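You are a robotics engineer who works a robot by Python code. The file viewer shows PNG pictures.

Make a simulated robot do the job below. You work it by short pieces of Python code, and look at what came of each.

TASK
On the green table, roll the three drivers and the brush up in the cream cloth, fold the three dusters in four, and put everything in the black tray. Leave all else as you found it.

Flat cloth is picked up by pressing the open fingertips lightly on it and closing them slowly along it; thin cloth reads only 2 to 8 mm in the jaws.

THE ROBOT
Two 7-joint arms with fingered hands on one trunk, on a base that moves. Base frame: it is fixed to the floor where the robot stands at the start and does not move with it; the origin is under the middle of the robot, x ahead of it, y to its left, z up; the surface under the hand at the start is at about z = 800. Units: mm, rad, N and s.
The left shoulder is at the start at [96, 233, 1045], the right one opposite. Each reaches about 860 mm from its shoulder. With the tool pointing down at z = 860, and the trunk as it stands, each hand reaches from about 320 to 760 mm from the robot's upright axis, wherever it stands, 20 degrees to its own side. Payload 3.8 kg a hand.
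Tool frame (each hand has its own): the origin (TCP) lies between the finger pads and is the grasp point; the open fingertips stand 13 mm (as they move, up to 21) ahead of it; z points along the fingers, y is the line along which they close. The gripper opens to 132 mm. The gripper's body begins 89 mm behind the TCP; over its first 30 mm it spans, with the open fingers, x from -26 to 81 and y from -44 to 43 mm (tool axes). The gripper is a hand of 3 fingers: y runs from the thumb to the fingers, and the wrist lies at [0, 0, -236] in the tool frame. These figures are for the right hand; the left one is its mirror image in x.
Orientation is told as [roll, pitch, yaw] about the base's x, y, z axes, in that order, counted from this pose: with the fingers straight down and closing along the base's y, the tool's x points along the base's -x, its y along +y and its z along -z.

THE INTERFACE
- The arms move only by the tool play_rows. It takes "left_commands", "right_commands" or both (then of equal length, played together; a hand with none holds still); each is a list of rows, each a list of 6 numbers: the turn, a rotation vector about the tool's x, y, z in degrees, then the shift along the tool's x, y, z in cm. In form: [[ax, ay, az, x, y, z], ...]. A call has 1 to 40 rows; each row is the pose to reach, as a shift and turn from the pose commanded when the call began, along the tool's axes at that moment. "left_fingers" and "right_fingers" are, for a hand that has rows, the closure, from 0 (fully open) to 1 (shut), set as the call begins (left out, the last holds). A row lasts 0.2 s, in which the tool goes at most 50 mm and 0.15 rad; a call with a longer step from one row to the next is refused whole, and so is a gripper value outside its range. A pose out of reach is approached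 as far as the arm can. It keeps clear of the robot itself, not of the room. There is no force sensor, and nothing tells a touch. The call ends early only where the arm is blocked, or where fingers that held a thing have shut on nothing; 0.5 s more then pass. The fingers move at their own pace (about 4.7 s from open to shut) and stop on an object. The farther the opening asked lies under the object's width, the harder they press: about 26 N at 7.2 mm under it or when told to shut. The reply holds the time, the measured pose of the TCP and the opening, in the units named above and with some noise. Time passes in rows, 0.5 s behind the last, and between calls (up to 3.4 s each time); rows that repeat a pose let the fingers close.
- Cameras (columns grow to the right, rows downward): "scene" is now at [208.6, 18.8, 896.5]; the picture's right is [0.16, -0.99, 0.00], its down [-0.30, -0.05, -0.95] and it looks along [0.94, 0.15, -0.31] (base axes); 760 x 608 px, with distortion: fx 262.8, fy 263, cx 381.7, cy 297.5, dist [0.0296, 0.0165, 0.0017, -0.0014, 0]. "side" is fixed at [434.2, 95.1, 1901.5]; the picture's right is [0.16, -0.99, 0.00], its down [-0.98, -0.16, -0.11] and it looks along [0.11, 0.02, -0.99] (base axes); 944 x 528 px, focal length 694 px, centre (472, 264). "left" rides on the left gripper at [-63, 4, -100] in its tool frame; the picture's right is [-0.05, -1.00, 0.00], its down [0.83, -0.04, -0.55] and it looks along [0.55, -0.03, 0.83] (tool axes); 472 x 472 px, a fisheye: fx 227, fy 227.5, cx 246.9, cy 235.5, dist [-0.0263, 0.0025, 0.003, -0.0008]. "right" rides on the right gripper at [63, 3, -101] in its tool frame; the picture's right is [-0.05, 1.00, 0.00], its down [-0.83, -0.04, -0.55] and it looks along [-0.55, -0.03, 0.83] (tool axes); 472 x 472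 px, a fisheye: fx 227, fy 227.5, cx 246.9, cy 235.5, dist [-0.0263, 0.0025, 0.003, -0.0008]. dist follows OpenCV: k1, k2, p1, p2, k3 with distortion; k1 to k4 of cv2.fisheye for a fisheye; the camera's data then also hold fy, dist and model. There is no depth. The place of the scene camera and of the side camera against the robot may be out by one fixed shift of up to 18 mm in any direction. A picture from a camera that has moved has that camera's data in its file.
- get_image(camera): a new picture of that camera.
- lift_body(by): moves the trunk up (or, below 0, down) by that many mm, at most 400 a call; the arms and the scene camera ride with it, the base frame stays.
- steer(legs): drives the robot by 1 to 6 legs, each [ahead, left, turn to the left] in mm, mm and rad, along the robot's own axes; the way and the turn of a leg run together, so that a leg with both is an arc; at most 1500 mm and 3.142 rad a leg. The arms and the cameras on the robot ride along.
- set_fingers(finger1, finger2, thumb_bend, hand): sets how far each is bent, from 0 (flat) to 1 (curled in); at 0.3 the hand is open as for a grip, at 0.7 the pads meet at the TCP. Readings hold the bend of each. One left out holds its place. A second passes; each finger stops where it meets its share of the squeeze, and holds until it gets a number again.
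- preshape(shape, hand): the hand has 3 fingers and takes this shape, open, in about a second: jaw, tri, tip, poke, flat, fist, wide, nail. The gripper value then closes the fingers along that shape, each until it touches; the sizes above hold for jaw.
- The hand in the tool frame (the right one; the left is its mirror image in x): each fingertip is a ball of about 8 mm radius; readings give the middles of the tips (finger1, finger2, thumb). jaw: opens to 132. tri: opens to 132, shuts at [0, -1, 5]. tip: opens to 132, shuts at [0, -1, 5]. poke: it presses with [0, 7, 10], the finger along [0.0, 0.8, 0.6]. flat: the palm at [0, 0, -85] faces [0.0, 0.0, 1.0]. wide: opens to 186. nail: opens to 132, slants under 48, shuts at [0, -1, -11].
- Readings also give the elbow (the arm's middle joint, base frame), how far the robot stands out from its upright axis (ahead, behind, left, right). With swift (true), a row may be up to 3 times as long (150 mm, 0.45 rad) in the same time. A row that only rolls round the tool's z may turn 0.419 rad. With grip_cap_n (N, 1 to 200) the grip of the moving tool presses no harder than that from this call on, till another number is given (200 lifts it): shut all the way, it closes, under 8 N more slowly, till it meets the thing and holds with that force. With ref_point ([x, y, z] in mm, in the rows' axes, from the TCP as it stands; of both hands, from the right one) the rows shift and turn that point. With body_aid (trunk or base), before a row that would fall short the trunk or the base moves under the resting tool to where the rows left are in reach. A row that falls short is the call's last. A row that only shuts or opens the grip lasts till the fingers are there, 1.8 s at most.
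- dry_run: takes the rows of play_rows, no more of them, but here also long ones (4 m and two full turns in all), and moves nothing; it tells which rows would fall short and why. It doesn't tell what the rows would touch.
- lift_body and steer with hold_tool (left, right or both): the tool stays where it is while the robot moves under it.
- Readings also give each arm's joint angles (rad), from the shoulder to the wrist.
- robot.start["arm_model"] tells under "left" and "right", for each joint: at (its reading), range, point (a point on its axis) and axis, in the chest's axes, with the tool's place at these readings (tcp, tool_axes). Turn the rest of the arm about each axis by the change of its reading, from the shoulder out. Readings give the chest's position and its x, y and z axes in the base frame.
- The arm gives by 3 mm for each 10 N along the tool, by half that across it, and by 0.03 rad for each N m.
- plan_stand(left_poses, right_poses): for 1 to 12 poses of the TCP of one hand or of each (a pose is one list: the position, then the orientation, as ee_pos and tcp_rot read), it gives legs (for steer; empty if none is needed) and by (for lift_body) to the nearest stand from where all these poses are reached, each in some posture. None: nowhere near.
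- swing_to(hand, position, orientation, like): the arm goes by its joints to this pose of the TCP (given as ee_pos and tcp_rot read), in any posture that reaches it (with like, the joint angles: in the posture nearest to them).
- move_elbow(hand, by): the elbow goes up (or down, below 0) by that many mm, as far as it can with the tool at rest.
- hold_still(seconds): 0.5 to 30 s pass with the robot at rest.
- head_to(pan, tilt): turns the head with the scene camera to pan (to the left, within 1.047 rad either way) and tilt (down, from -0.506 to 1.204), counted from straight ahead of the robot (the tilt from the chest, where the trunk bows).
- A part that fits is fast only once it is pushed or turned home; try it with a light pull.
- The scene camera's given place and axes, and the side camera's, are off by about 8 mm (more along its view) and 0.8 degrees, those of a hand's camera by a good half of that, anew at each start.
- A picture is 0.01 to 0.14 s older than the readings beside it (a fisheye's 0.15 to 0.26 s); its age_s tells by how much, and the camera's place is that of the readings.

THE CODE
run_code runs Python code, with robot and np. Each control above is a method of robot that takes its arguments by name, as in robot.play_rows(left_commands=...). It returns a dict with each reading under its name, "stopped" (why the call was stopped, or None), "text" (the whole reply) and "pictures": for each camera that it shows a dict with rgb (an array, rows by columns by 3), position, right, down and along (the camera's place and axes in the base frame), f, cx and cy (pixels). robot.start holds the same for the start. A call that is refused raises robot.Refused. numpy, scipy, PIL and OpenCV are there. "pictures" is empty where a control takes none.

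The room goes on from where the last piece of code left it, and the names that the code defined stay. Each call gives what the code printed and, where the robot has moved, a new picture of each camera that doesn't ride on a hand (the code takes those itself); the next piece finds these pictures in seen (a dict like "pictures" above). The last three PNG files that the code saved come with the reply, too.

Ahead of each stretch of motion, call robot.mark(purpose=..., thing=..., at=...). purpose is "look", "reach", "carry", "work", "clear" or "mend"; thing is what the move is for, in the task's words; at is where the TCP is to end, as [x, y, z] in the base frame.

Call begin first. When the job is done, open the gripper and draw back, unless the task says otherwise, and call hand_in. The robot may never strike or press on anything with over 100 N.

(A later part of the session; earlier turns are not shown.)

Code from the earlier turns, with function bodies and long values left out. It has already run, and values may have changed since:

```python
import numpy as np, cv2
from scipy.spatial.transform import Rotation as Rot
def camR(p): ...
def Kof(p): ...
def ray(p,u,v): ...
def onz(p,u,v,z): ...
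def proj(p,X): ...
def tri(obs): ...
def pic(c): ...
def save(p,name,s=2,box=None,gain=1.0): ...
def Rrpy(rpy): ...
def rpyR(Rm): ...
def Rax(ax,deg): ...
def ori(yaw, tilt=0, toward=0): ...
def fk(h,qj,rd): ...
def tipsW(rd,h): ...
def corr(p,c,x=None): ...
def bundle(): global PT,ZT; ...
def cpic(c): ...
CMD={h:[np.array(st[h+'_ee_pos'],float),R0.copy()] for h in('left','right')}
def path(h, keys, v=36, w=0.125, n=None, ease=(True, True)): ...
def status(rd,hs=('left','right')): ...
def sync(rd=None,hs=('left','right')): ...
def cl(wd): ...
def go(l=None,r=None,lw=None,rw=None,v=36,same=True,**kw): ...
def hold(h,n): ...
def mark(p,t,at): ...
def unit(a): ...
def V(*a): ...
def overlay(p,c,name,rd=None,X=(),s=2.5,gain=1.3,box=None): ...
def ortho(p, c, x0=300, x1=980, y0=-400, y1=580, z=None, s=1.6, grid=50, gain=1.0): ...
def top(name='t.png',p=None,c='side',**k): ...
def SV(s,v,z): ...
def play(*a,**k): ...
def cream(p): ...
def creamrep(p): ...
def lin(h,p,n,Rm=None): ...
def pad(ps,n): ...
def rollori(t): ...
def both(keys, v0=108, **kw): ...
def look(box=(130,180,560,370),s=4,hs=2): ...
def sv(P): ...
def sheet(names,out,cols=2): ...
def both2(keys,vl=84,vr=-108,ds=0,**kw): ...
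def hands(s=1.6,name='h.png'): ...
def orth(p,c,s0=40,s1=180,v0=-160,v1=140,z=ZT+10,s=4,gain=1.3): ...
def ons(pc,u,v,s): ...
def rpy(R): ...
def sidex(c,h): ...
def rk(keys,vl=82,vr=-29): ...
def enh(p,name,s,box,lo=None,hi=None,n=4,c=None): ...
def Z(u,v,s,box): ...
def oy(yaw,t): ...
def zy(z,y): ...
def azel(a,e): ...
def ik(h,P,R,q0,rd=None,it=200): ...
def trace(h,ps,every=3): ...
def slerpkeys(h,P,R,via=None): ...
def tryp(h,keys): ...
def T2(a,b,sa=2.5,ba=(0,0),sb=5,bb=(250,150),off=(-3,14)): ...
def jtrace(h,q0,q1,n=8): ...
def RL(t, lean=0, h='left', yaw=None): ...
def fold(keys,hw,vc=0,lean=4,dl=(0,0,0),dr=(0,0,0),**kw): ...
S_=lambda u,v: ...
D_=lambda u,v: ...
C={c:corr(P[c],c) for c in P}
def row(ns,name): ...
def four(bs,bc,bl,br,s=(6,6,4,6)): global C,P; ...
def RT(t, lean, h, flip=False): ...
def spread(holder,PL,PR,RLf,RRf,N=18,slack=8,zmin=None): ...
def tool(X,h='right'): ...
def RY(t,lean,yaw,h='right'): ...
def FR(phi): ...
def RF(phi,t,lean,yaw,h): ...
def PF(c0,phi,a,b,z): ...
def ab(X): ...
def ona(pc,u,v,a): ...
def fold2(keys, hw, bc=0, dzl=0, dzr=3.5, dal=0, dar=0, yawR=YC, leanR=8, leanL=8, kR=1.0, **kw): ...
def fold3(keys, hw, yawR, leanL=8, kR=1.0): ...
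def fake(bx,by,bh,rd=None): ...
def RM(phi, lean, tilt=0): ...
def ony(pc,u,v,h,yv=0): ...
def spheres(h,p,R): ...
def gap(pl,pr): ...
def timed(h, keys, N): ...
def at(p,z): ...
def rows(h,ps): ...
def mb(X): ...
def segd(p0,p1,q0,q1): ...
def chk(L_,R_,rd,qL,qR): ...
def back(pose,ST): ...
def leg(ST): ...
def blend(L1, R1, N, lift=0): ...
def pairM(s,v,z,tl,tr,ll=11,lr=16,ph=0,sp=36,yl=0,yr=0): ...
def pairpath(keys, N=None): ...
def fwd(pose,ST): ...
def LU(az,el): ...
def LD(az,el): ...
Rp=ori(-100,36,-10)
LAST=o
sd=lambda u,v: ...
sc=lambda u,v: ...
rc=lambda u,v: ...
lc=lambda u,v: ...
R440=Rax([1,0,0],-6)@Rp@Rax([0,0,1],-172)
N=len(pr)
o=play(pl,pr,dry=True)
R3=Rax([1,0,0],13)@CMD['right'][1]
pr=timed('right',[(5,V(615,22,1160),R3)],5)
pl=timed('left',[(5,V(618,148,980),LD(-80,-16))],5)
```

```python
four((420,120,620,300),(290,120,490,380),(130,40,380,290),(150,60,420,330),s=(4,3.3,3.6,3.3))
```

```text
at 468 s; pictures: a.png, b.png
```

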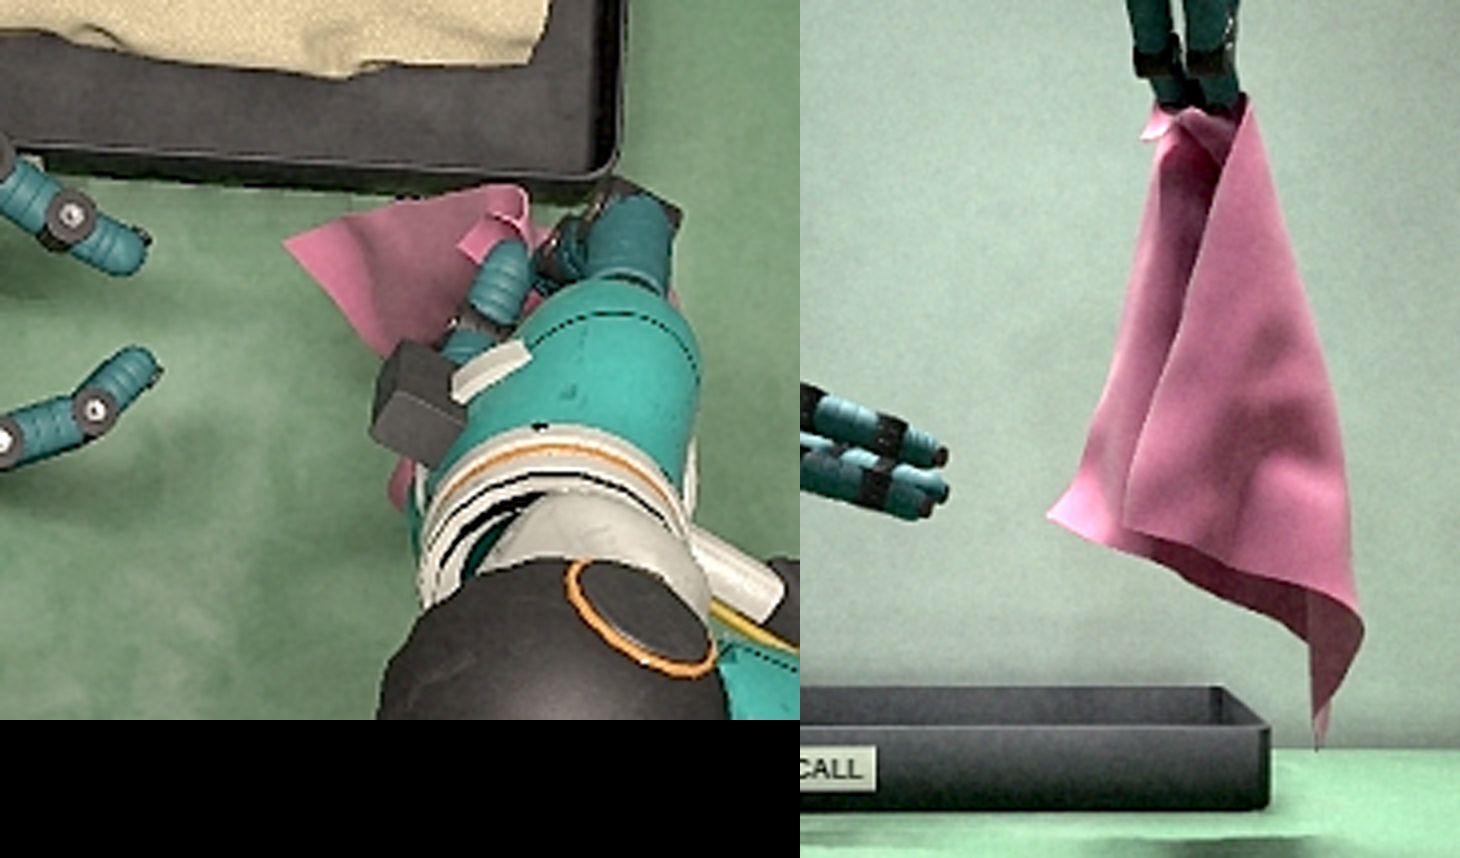

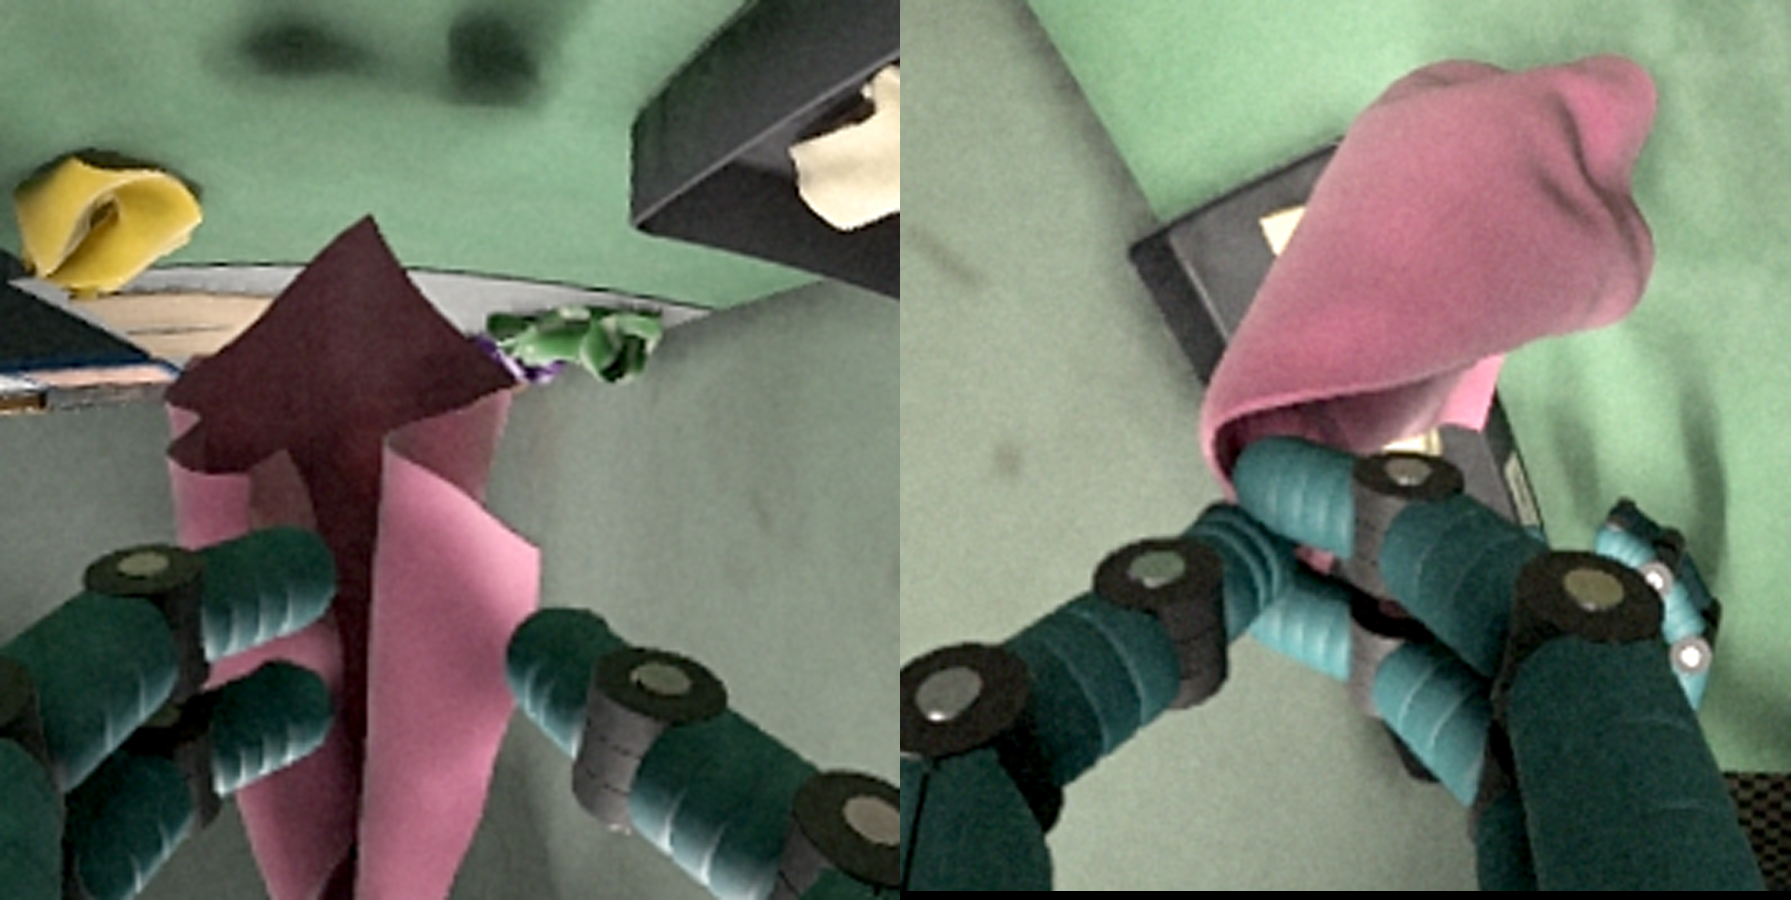

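```python
sd=lambda u,v:(C['side'],Z(u,v,4,(420,120))[0]+2,Z(u,v,4,(420,120))[1]+1.2);sc=lambda u,v:(C['scene'],*Z(u-800,v,3.3,(290,120)));lc=lambda u,v:(C['left'],*Z(u,v,3.6,(130,40)));rc=lambda u,v:(C['right'],*Z(u-900,v,3.3,(150,60)))
Xc,r=tri([sd(283,243),sc(1046,516),lc(540,548),rc(1482,430)]);print('corner',Xc,np.round(r,1))
def curve_tri(ob,cam,poly):
    # point seen in ob, matched along a polyline of another camera
    best=None
    for (a,b) in zip(poly,poly[1:]):
        for t in np.linspace(0,1,25):
            X,r=tri([ob,cam(a[0]+t*(b[0]-a[0]),a[1]+t*(b[1]-a[1]))])
            if best is None or r[0]<best[1]: best=(X,r[0])
    return np.round(best[0],1),round(best[1],1)
for p in((330,295),(360,330)): print('bottom',curve_tri(sd(*p),lc,[(540,548),(470,495),(420,465),(385,445)]))
for p in((1075,480),(1090,440),(1105,390)): print('up',curve_tri(sc(*p),lc,[(540,548),(538,600),(510,700),(445,900)]),curve_tri(sc(*p),sd,[(283,243),(335,218),(400,202),(500,184)]))
print('tips',np.round(tipsW(LAST,'left')));print([np.round((proj(C['side'],t)[0]-(420,120))*4) for t in tipsW(LAST,'left')])
```

```text
corner [654.8  97.3 971.2] [2.7 2.8 2.8 6. ]
bottom (array([640.2,  77. , 957.1]), 0.1)
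bottom (array([631. ,  64.8, 951.3]), 0.0)
up (array([659.6,  80.6, 989.5]), 0.1) (array([659. ,  80.6, 989.3]), 0.0)
up (array([ 658.9,   73. , 1008.8]), 0.2) (array([ 657.9,   72.8, 1008.9]), 0.2)
up (array([ 656.4,   65.4, 1033.2]), 0.0) (array([ 655.5,   65.2, 1033. ]), 0.2)
tips [[599. 143. 967.]
 [599. 136. 990.]
 [641. 148. 979.]]
[array([127., 379.]), array([147., 372.]), array([132., 251.])]
at 468 s; pictures: none, as the robot has not moved
```

```python
Rg=zy(azel(-98,-24),V(-0.84,0.284,0.38));G=V(650.3,77,979)
kl=[(V(661,126,985),Rg,14),(V(657,100,982),None,12),(G,None,9)]
pl=path('left',kl);trace('left',pl,4)
o=play(pl,None,dry=True)
if 'every row' in o['text']:
    mark('reach','pink duster',G);play(pl,None)
    four((460,130,580,240),(320,220,440,330),(150,100,350,300),(150,60,420,330),s=(6.5,6.5,4.5,3.3))
```

```text
3 [2.08, 0.87, -1.43, 0.77, -0.28, 1.47, 0.37] 0.0 elbow [ 396.  386. 1074.] wrist [ 691.  338. 1081.]
7 [2.08, 0.87, -1.43, 0.9, -0.28, 1.33, 0.41] 0.0 elbow [ 396.  384. 1074.] wrist [ 682.  296. 1076.]
8 [2.08, 0.87, -1.44, 0.92, -0.28, 1.31, 0.42] 0.0 elbow [ 396.  384. 1074.] wrist [ 680.  291. 1075.]
every row is in reach
left fingertips at the last pose, as now bent (base frame): [[628.0, 78.0, 972.0], [633.0, 68.0, 993.0], [671.0, 73.0, 971.0]]
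left [650.1, 76.8, 979.3] err [-0.2 -0.2  0.3] [-0.2 -0.1  0.2] w 25.2 tips [[-12.4, 21.3, 5.1], [11.5, 21.4, 5.4], [-0.4, -22.0, 3.6]] q [2.07, 0.87, -1.41, 0.93, -0.3, 1.31, 0.42]
at 472 s; pictures: scene, side, a.png, b.png
```

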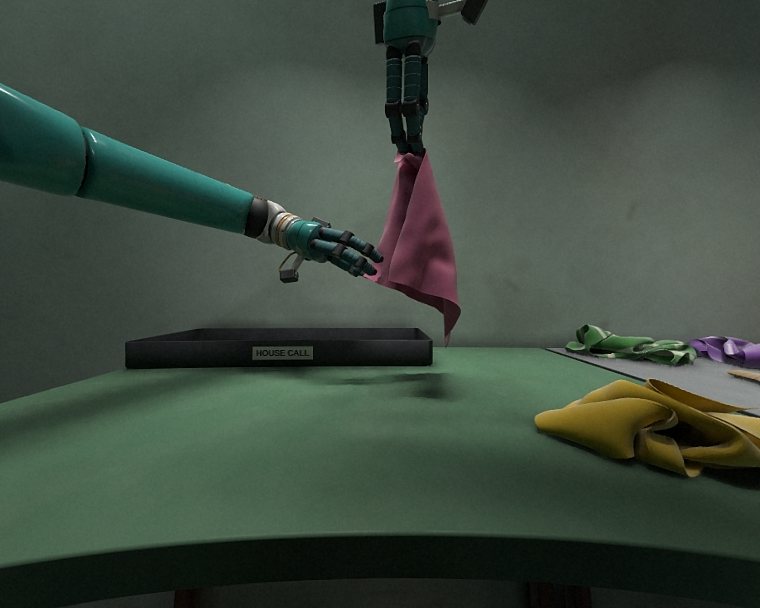

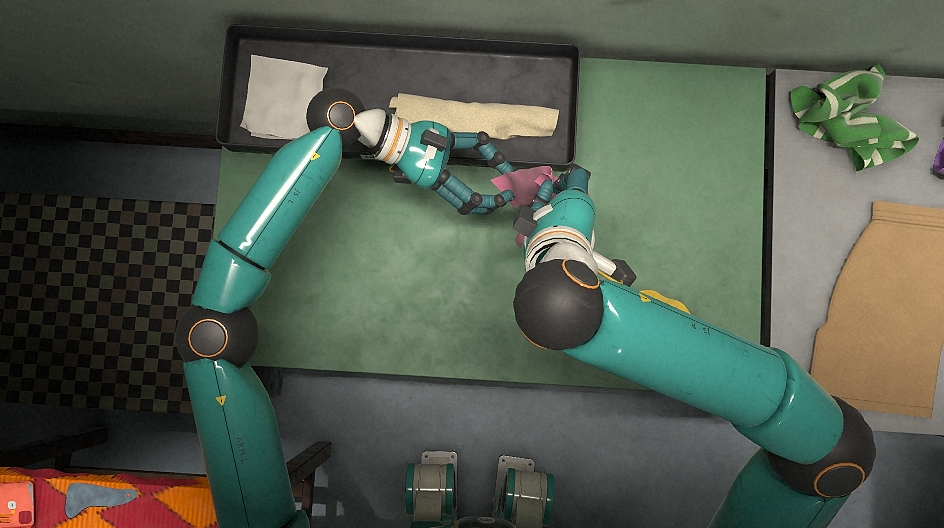

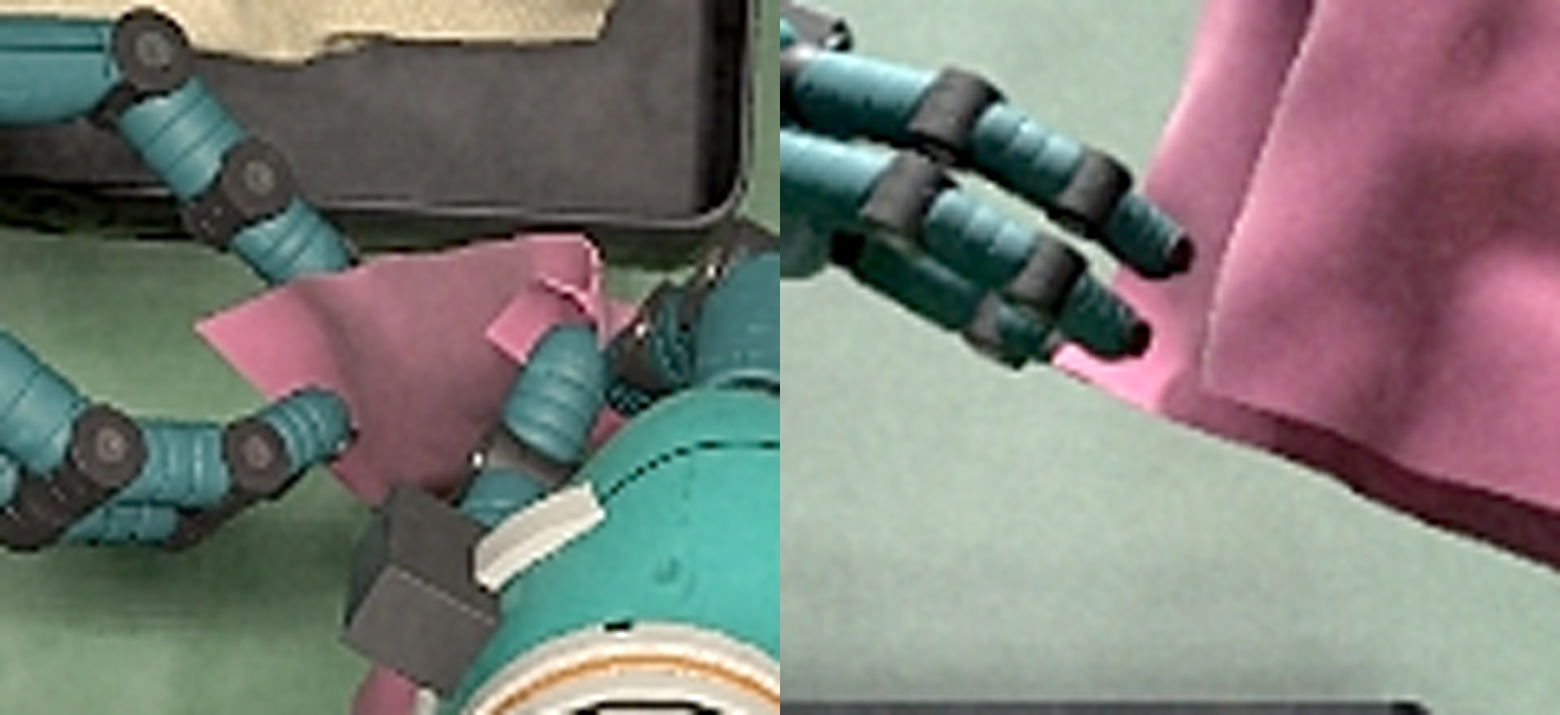

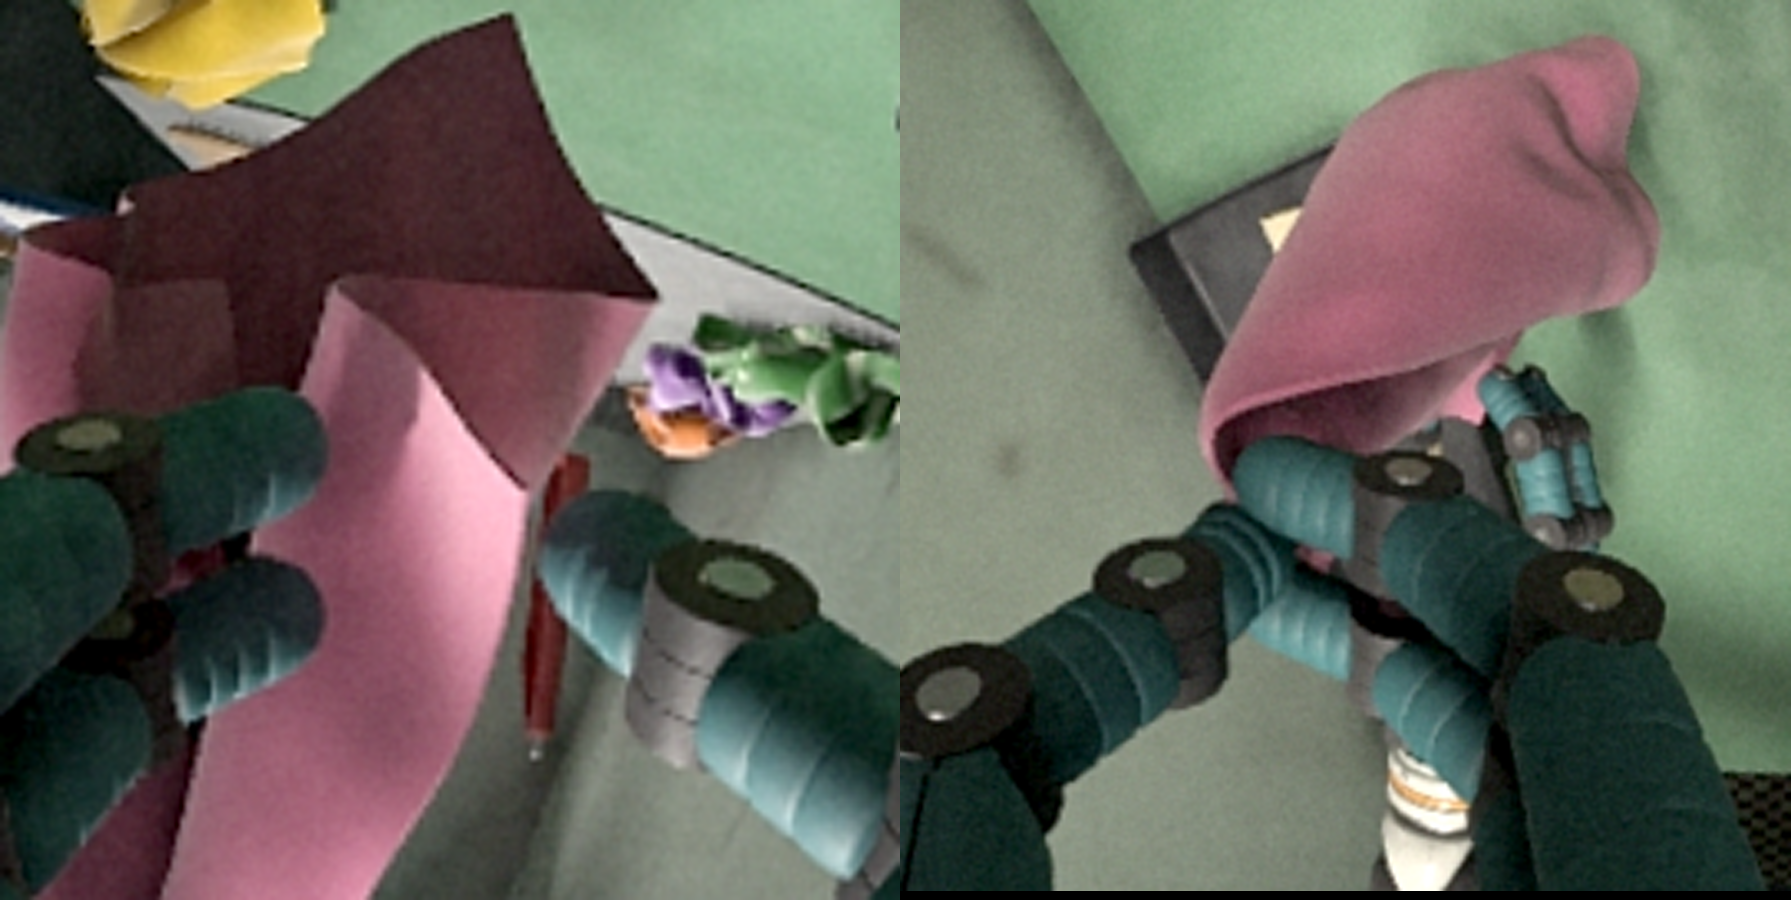

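```python
pl=timed('left',[(5,G+V(0.5,-1,-0.5),Rg)],7)
play(pl,None,lw=0,grip_cap_n=20)
four((460,130,580,240),(320,220,440,330),(150,120,350,320),(150,60,420,330),s=(6.5,6.5,4.5,3.3))
```

```text
left [651.2, 76.1, 978.8] err [0.4 0.1 0.3] [-0.2 -0.1  0.2] w 0.0 tips [[-11.1, 2.4, 6.0], [12.7, 6.7, 6.1], [-0.2, -6.3, 4.6]] q [2.07, 0.87, -1.41, 0.92, -0.3, 1.31, 0.42]
at 476 s; pictures: scene, side, a.png, b.png
```

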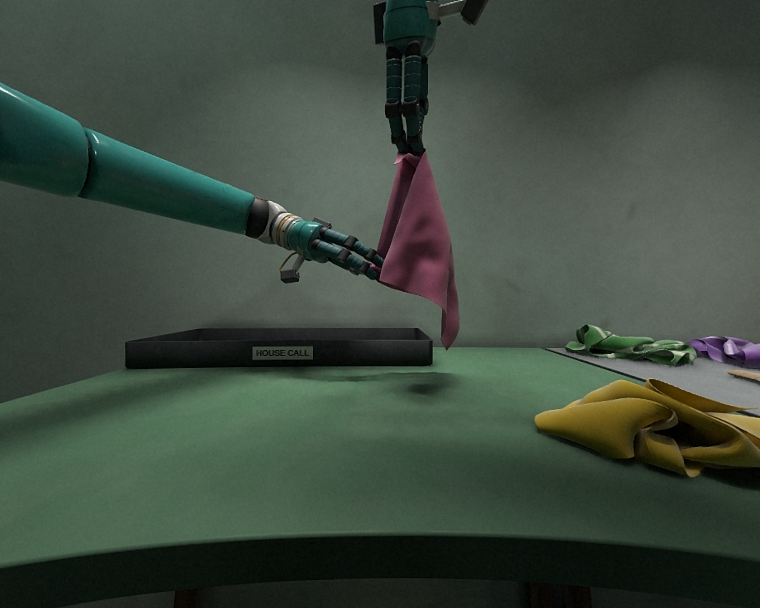

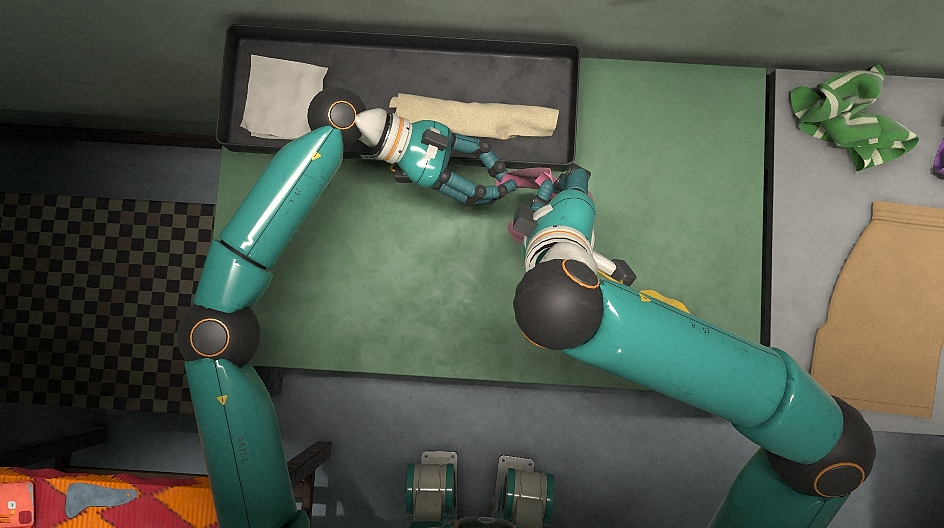

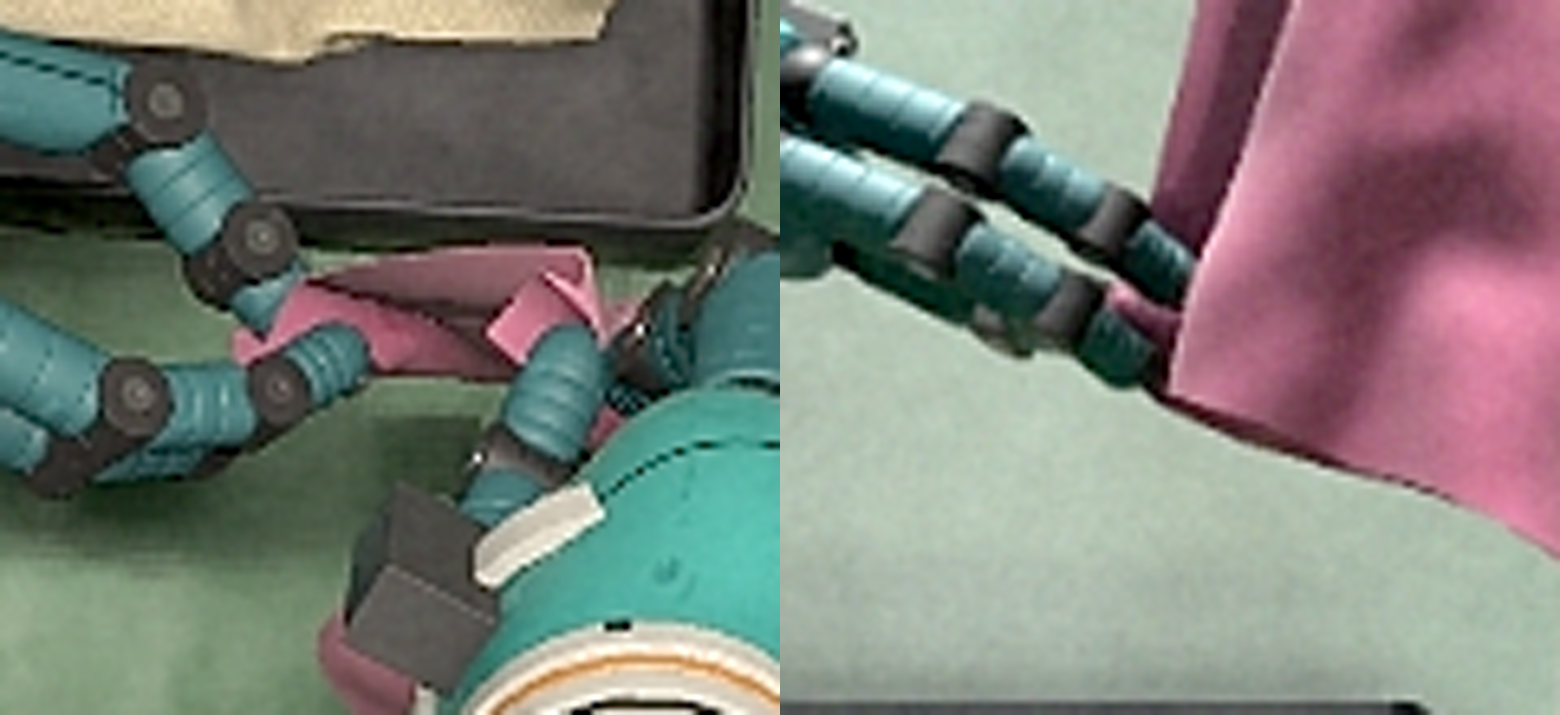

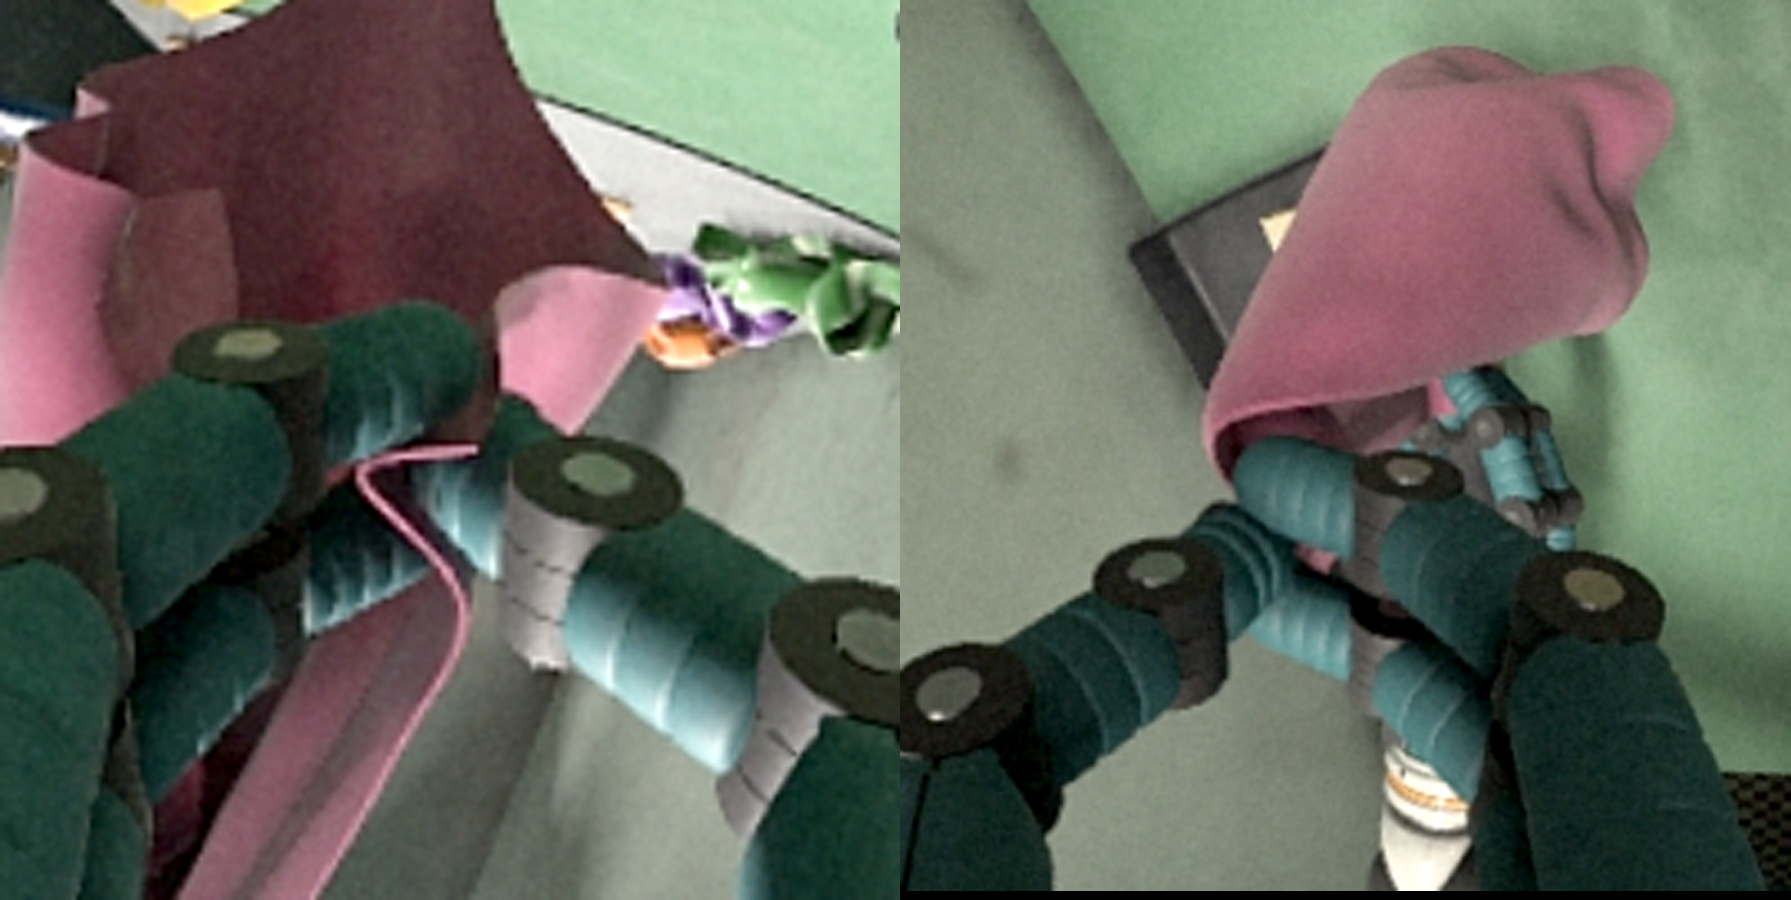

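```python
pl,pr=spread('right',V(587,165,1150),V(602,-20,1153),RT(-30,8,'left'),RT(-25,55,'right'),N=14,slack=6)
print([round(np.linalg.norm(a[0]-b[0])) for a,b in zip(pl,pr)],gap(pl,pr),[max(Rot.from_matrix(b[1]@a[1].T).magnitude() for a,b in zip(p,p[1:])) for p in(pl,pr)])
o=play(pl,pr,dry=True)
if 'every row' in o['text']:
    mark('work','pink duster',pl[-1][0]);play(pl,pr)
```

```text
[191, 189, 188, 186, 185, 184, 183, 183, 182, 183, 183, 183, 184, 186] [119, 120, 121, 123, 125, 128, 131, 134, 135, 137, 139, 140, 142, 144] [0.1129002043755807, 0.09473676651087909]
every row is in reach
left fingertips at the last pose, as now bent (base frame): [[587.0, 176.0, 1143.0], [585.0, 152.0, 1143.0], [595.0, 165.0, 1149.0]]
right fingertips at the last pose, as now bent (base frame): [[603.0, -22.0, 1139.0], [594.0, -9.0, 1157.0], [604.0, -17.0, 1152.0]]
left [586.8, 165.4, 1150.3] err [-0.2  0.4  0.3] [-0.2  0.   0.1] w 0.0 tips [[-12.1, 2.1, 5.1], [12.7, 6.7, 6.1], [-0.5, -4.8, 5.3]] q [2.73, 1.12, -1.47, 1.57, -1.33, 1.5, 1.02]
right [602.2, -19.8, 1153.5] err [0.2 0.2 0.5] [0.1 0.  0.1] w 0.0 tips [[12.0, 5.9, 5.1], [-11.5, 4.7, 4.7], [0.3, -0.1, 2.6]] q [2.12, 1.33, -0.92, 1.58, 2.24, -1.12, -2.51]
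at 484 s; pictures: scene, side
```

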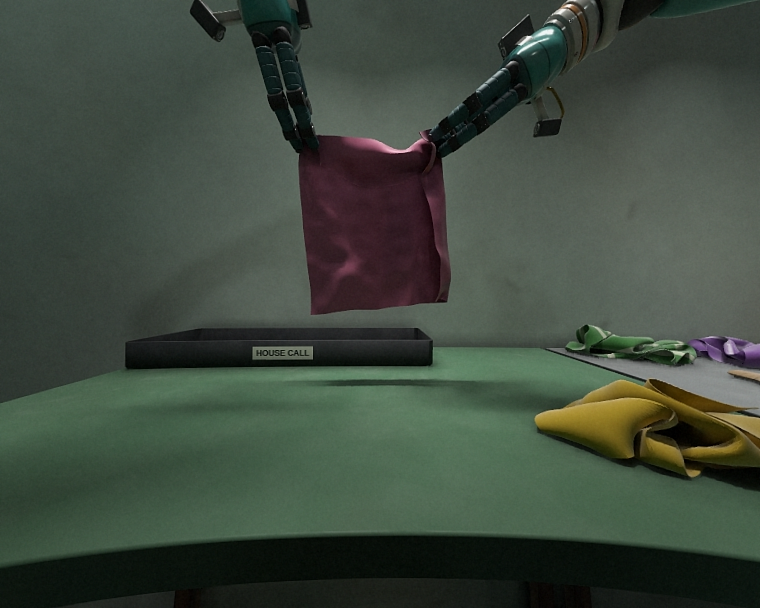

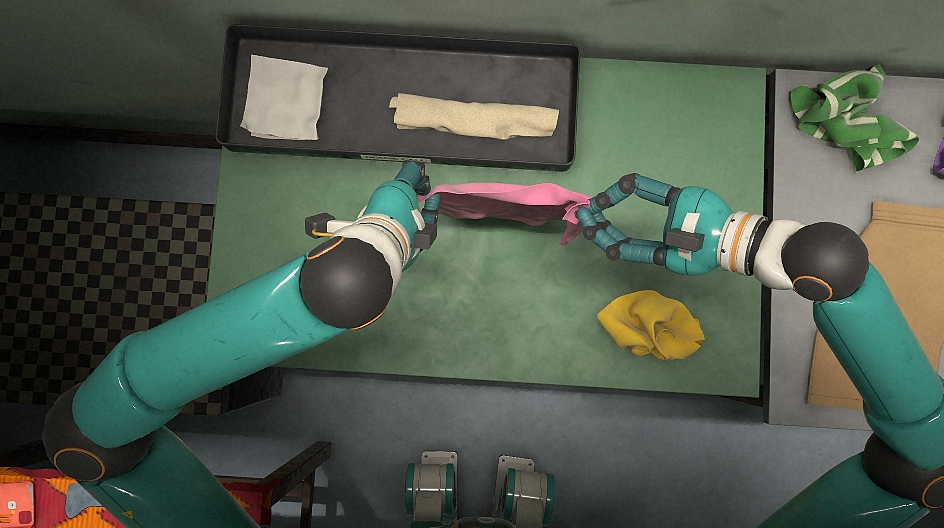

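```python
four((370,120,630,300),(250,120,500,380),(100,40,400,360),(100,0,400,330),s=(3,3.3,2.8,2.8))
```

```text
at 487 s; pictures: a.png, b.png
```

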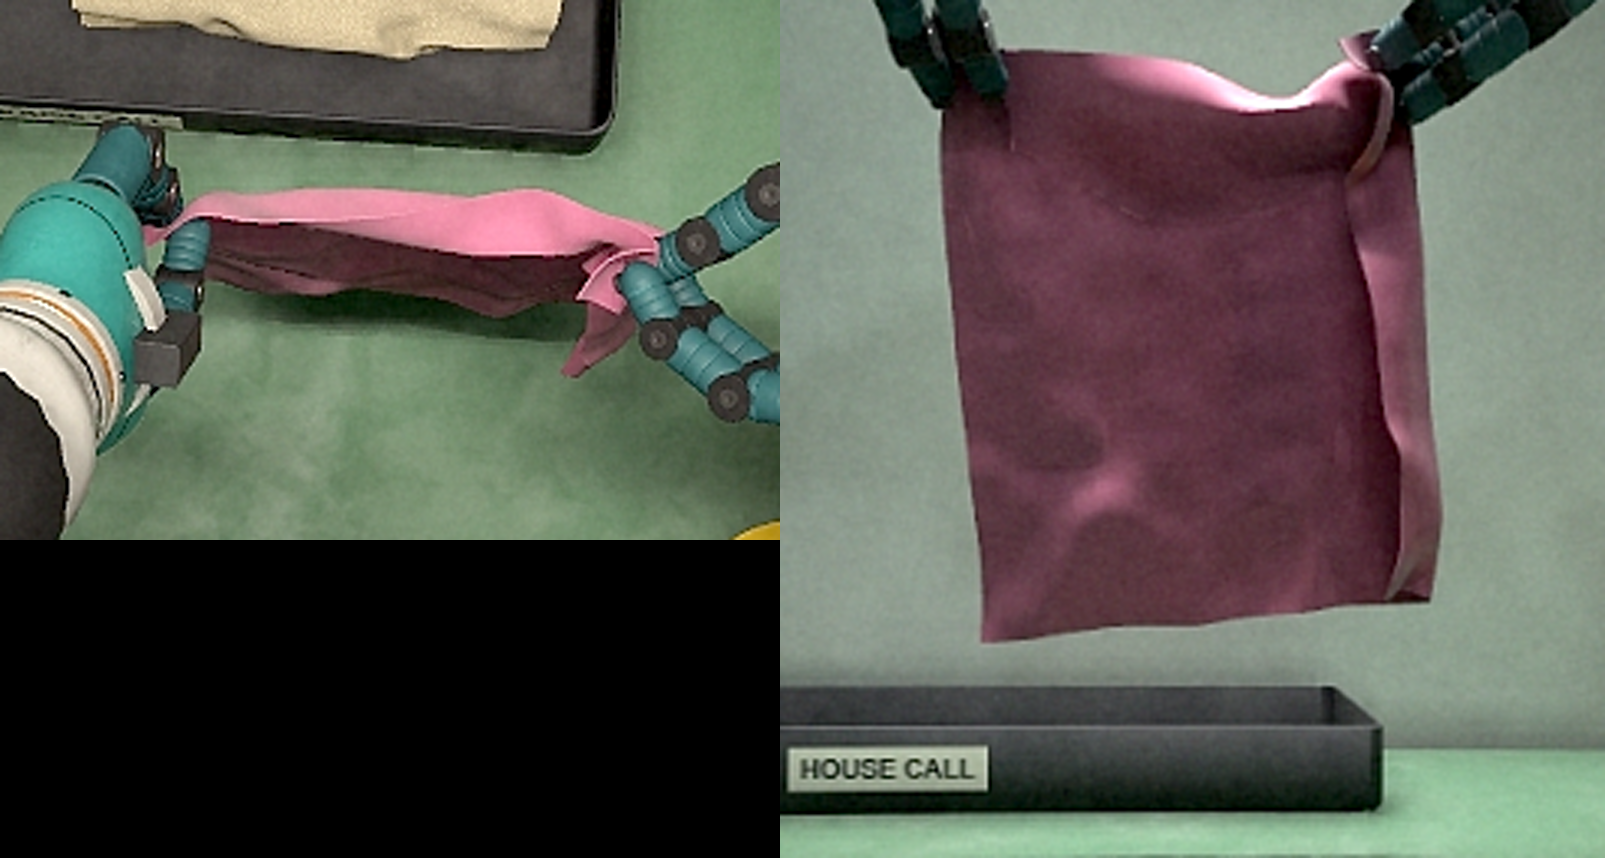

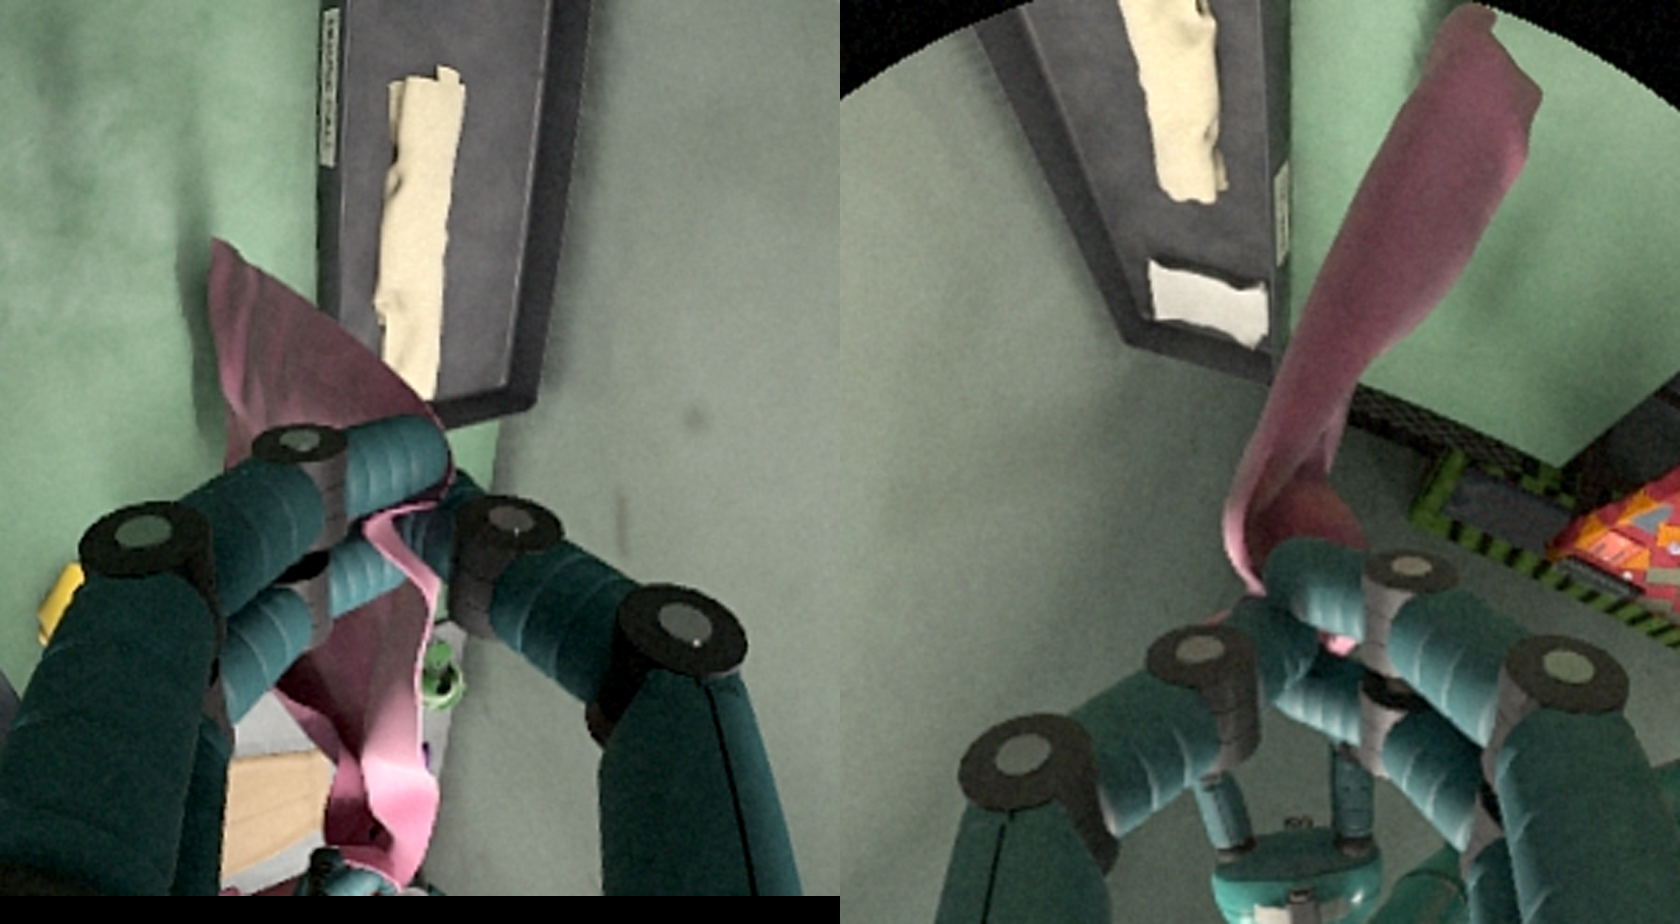

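```python
def RD(az,el): return zy(azel(az,el),azel(az+90,0))   # right hand level, camera below
for az,el,p in((5,-30,V(640,75,1165)),(15,-35,V(640,70,1165)),(10,-28,V(650,60,1165))):
    q,e,pts=ik('left',p,LU(az,el),LAST['left_joint angles']);print(az,el,np.round(q,2),round(e,3),np.round(pts[3]))
pl,pr=spread('left',V(640,70,1165),V(602,45,985),LU(10,-32),RD(52,-15),N=16,slack=3)
print([round(np.linalg.norm(a[0]-b[0])) for a,b in zip(pl,pr)],gap(pl,pr),[max(Rot.from_matrix(b[1]@a[1].T).magnitude() for a,b in zip(p,p[1:])) for p in(pl,pr)])
print([np.round(b[0]).tolist() for b in pr[::3]],[np.round(b[0]).tolist() for b in pl[::3]])
trace('left',pl,4);trace('right',pr+[(V(570,5,985),RD(45,-15)),(V(590,50,965),RD(40,-15))],2)
```

```text
5 -30 [ 2.8  0.9 -1.6  1.7 -1.9  1.4 -0.1] 0.0 [ 325.  335. 1268.]
15 -35 [ 2.8  0.7 -1.6  1.5 -1.8  1.5 -0.1] 0.0 [ 331.  292. 1273.]
10 -28 [ 2.8  0.8 -1.7  1.6 -1.9  1.4 -0. ] 0.0 [ 331.  300. 1272.]
[185, 184, 184, 183, 183, 183, 183, 183, 183, 183, 183, 183, 184, 184, 185, 186] [143, 143, 143, 143, 142, 142, 142, 142, 142, 142, 142, 143, 143, 144, 145, 142] [0.12510410135294986, 0.06669744879943107]
[[602.0, -20.0, 1143.0], [601.0, -19.0, 1100.0], [600.0, -10.0, 1050.0], [600.0, 8.0, 1010.0], [601.0, 29.0, 990.0], [602.0, 45.0, 985.0]] [[589.0, 164.0, 1150.0], [599.0, 158.0, 1150.0], [611.0, 142.0, 1152.0], [624.0, 117.0, 1155.0], [634.0, 90.0, 1160.0], [640.0, 70.0, 1165.0]]
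3 [2.75, 1.05, -1.5, 1.56, -1.43, 1.54, 0.78] 0.0 elbow [ 312.  393. 1252.] wrist [ 468.  156. 1347.]
7 [2.78, 0.94, -1.55, 1.57, -1.58, 1.54, 0.45] 0.0 elbow [ 321.  361. 1261.] wrist [ 461.  106. 1329.]
11 [2.8, 0.85, -1.6, 1.59, -1.74, 1.5, 0.14] 0.0 elbow [ 327.  330. 1268.] wrist [ 450.   60. 1306.]
15 [2.82, 0.79, -1.64, 1.61, -1.84, 1.44, -0.07] 0.0 elbow [ 328.  311. 1272.] wrist [ 443.   35. 1290.]
1 [2.05, 1.38, -0.93, 1.68, 2.22, -1.01, -2.45] 0.0 elbow [ 374. -422. 1117.] wrist [ 552. -220. 1247.]
3 [1.97, 1.44, -0.95, 1.8, 2.19, -0.85, -2.37] 0.0 elbow [ 362. -438. 1106.] wrist [ 540. -220. 1208.]
5 [1.91, 1.48, -1.0, 1.92, 2.11, -0.65, -2.23] 0.0 elbow [ 351. -449. 1097.] wrist [ 526. -216. 1164.]
7 [1.89, 1.5, -1.11, 2.03, 1.92, -0.45, -1.98] 0.0 elbow [ 347. -454. 1094.] wrist [ 510. -205. 1122.]
9 [1.93, 1.49, -1.25, 2.12, 1.46, -0.3, -1.45] 0.0 elbow [ 350. -451. 1096.] wrist [ 494. -188. 1088.]
11 [1.78, 1.42, -1.12, 2.17, 0.95, -0.38, -0.92] 0.0 elbow [ 363. -444. 1066.] wrist [ 480. -169. 1065.]
13 [1.67, 1.33, -0.99, 2.2, 0.73, -0.52, -0.69] 0.0 elbow [ 376. -434. 1036.] wrist [ 469. -150. 1052.]
15 [1.62, 1.27, -0.94, 2.22, 0.63, -0.61, -0.58] 0.0 elbow [ 385. -423. 1018.] wrist [ 461. -135. 1046.]
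17 [1.55, 1.1, -0.9, 2.34, 0.35, -1.03, -0.39] 0.0 elbow [ 404. -391.  976.] wrist [ 415.  -97. 1026.]
at 487 s; pictures: none, as the robot has not moved
```

```python
pl,pr=spread('left',V(642,70,1165),V(603,42,988),LU(22,-28),RD(52,-15),N=17,slack=3)
print([max(Rot.from_matrix(b[1]@a[1].T).magnitude() for a,b in zip(p,p[1:])) for p in(pl,pr)]);trace('left',pl,17)
o=play(pl,pr,dry=True)
if 'every row' in o['text']:
    mark('mend','pink duster',pr[-1][0]);play(pl,pr)
    p=CMD['right'][0];d=azel(52,-5)
    pr=timed('right',[(3,p-2*d,RD(52,-15)),(6,p-25*d,RD(51,-15)),(9,p-65*d+V(0,0,-10),RD(48,-15))],9)
    play(None,pr,rw=30)
```

```text
[0.11146603923995617, 0.06292727492984282]
16 [2.86, 0.65, -1.72, 1.51, -1.86, 1.57, 0.09] 0.0 elbow [ 329.  266. 1278.] wrist [ 449.   -8. 1276.]
every row is in reach
left fingertips at the last pose, as now bent (base frame): [[650.0, 76.0, 1173.0], [640.0, 76.0, 1151.0], [648.0, 67.0, 1163.0]]
right fingertips at the last pose, as now bent (base frame): [[600.0, 48.0, 975.0], [604.0, 52.0, 998.0], [605.0, 44.0, 987.0]]
left [642.2, 70.5, 1165.0] err [0.2 0.5 0. ] [-0.2 -0.1 -0.2] w 0.0 tips [[-12.3, -1.5, 4.0], [11.8, 5.6, 8.2], [-0.5, -4.8, 5.3]] q [2.79, 0.66, -1.61, 1.51, -1.94, 1.64, 0.07]
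right [603.1, 41.9, 988.3] err [ 0.1 -0.1  0.3] [ 0.2 -0.1  0. ] w 0.0 tips [[12.0, 5.9, 5.1], [-11.5, 4.7, 4.7], [-0.2, -0.5, 3.2]] q [1.63, 1.28, -0.95, 2.22, 0.64, -0.6, -0.58]
right [563.0, -8.0, 983.8] err [-0.1  1.   0.1] [-0.1 -0.1  0.2] w 30.4 tips [[12.3, 21.5, 5.1], [-12.0, 22.7, 5.5], [0.6, -24.2, 4.1]] q [1.48, 1.46, -0.83, 2.42, 0.54, -0.65, -0.43]
at 499 s; pictures: scene, side
```

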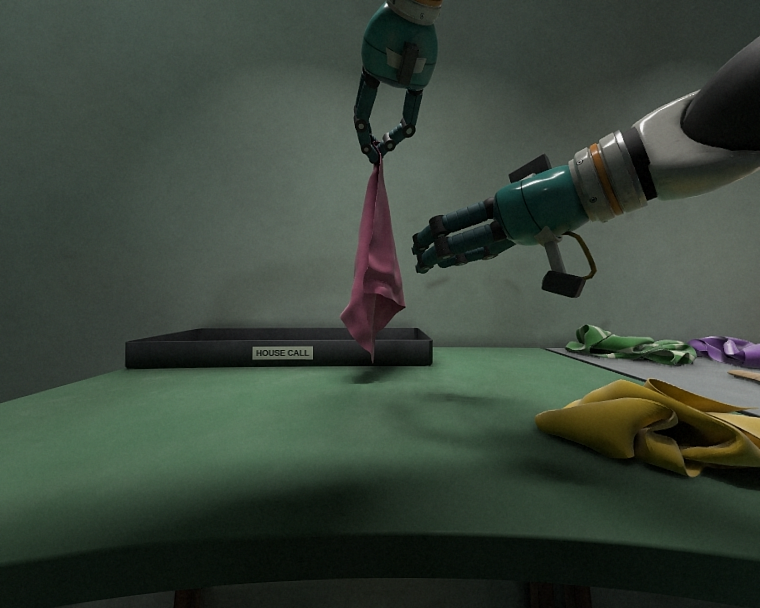

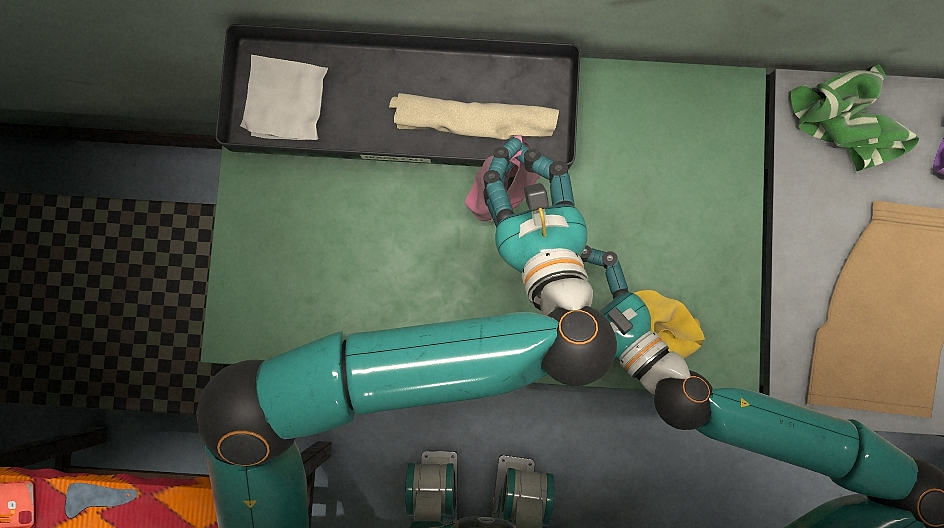

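```python
four((420,120,620,300),(290,120,490,380),(100,40,400,360),(130,40,380,290),s=(4,3.3,2.8,3.6))
```

```text
at 502 s; pictures: a.png, b.png
```

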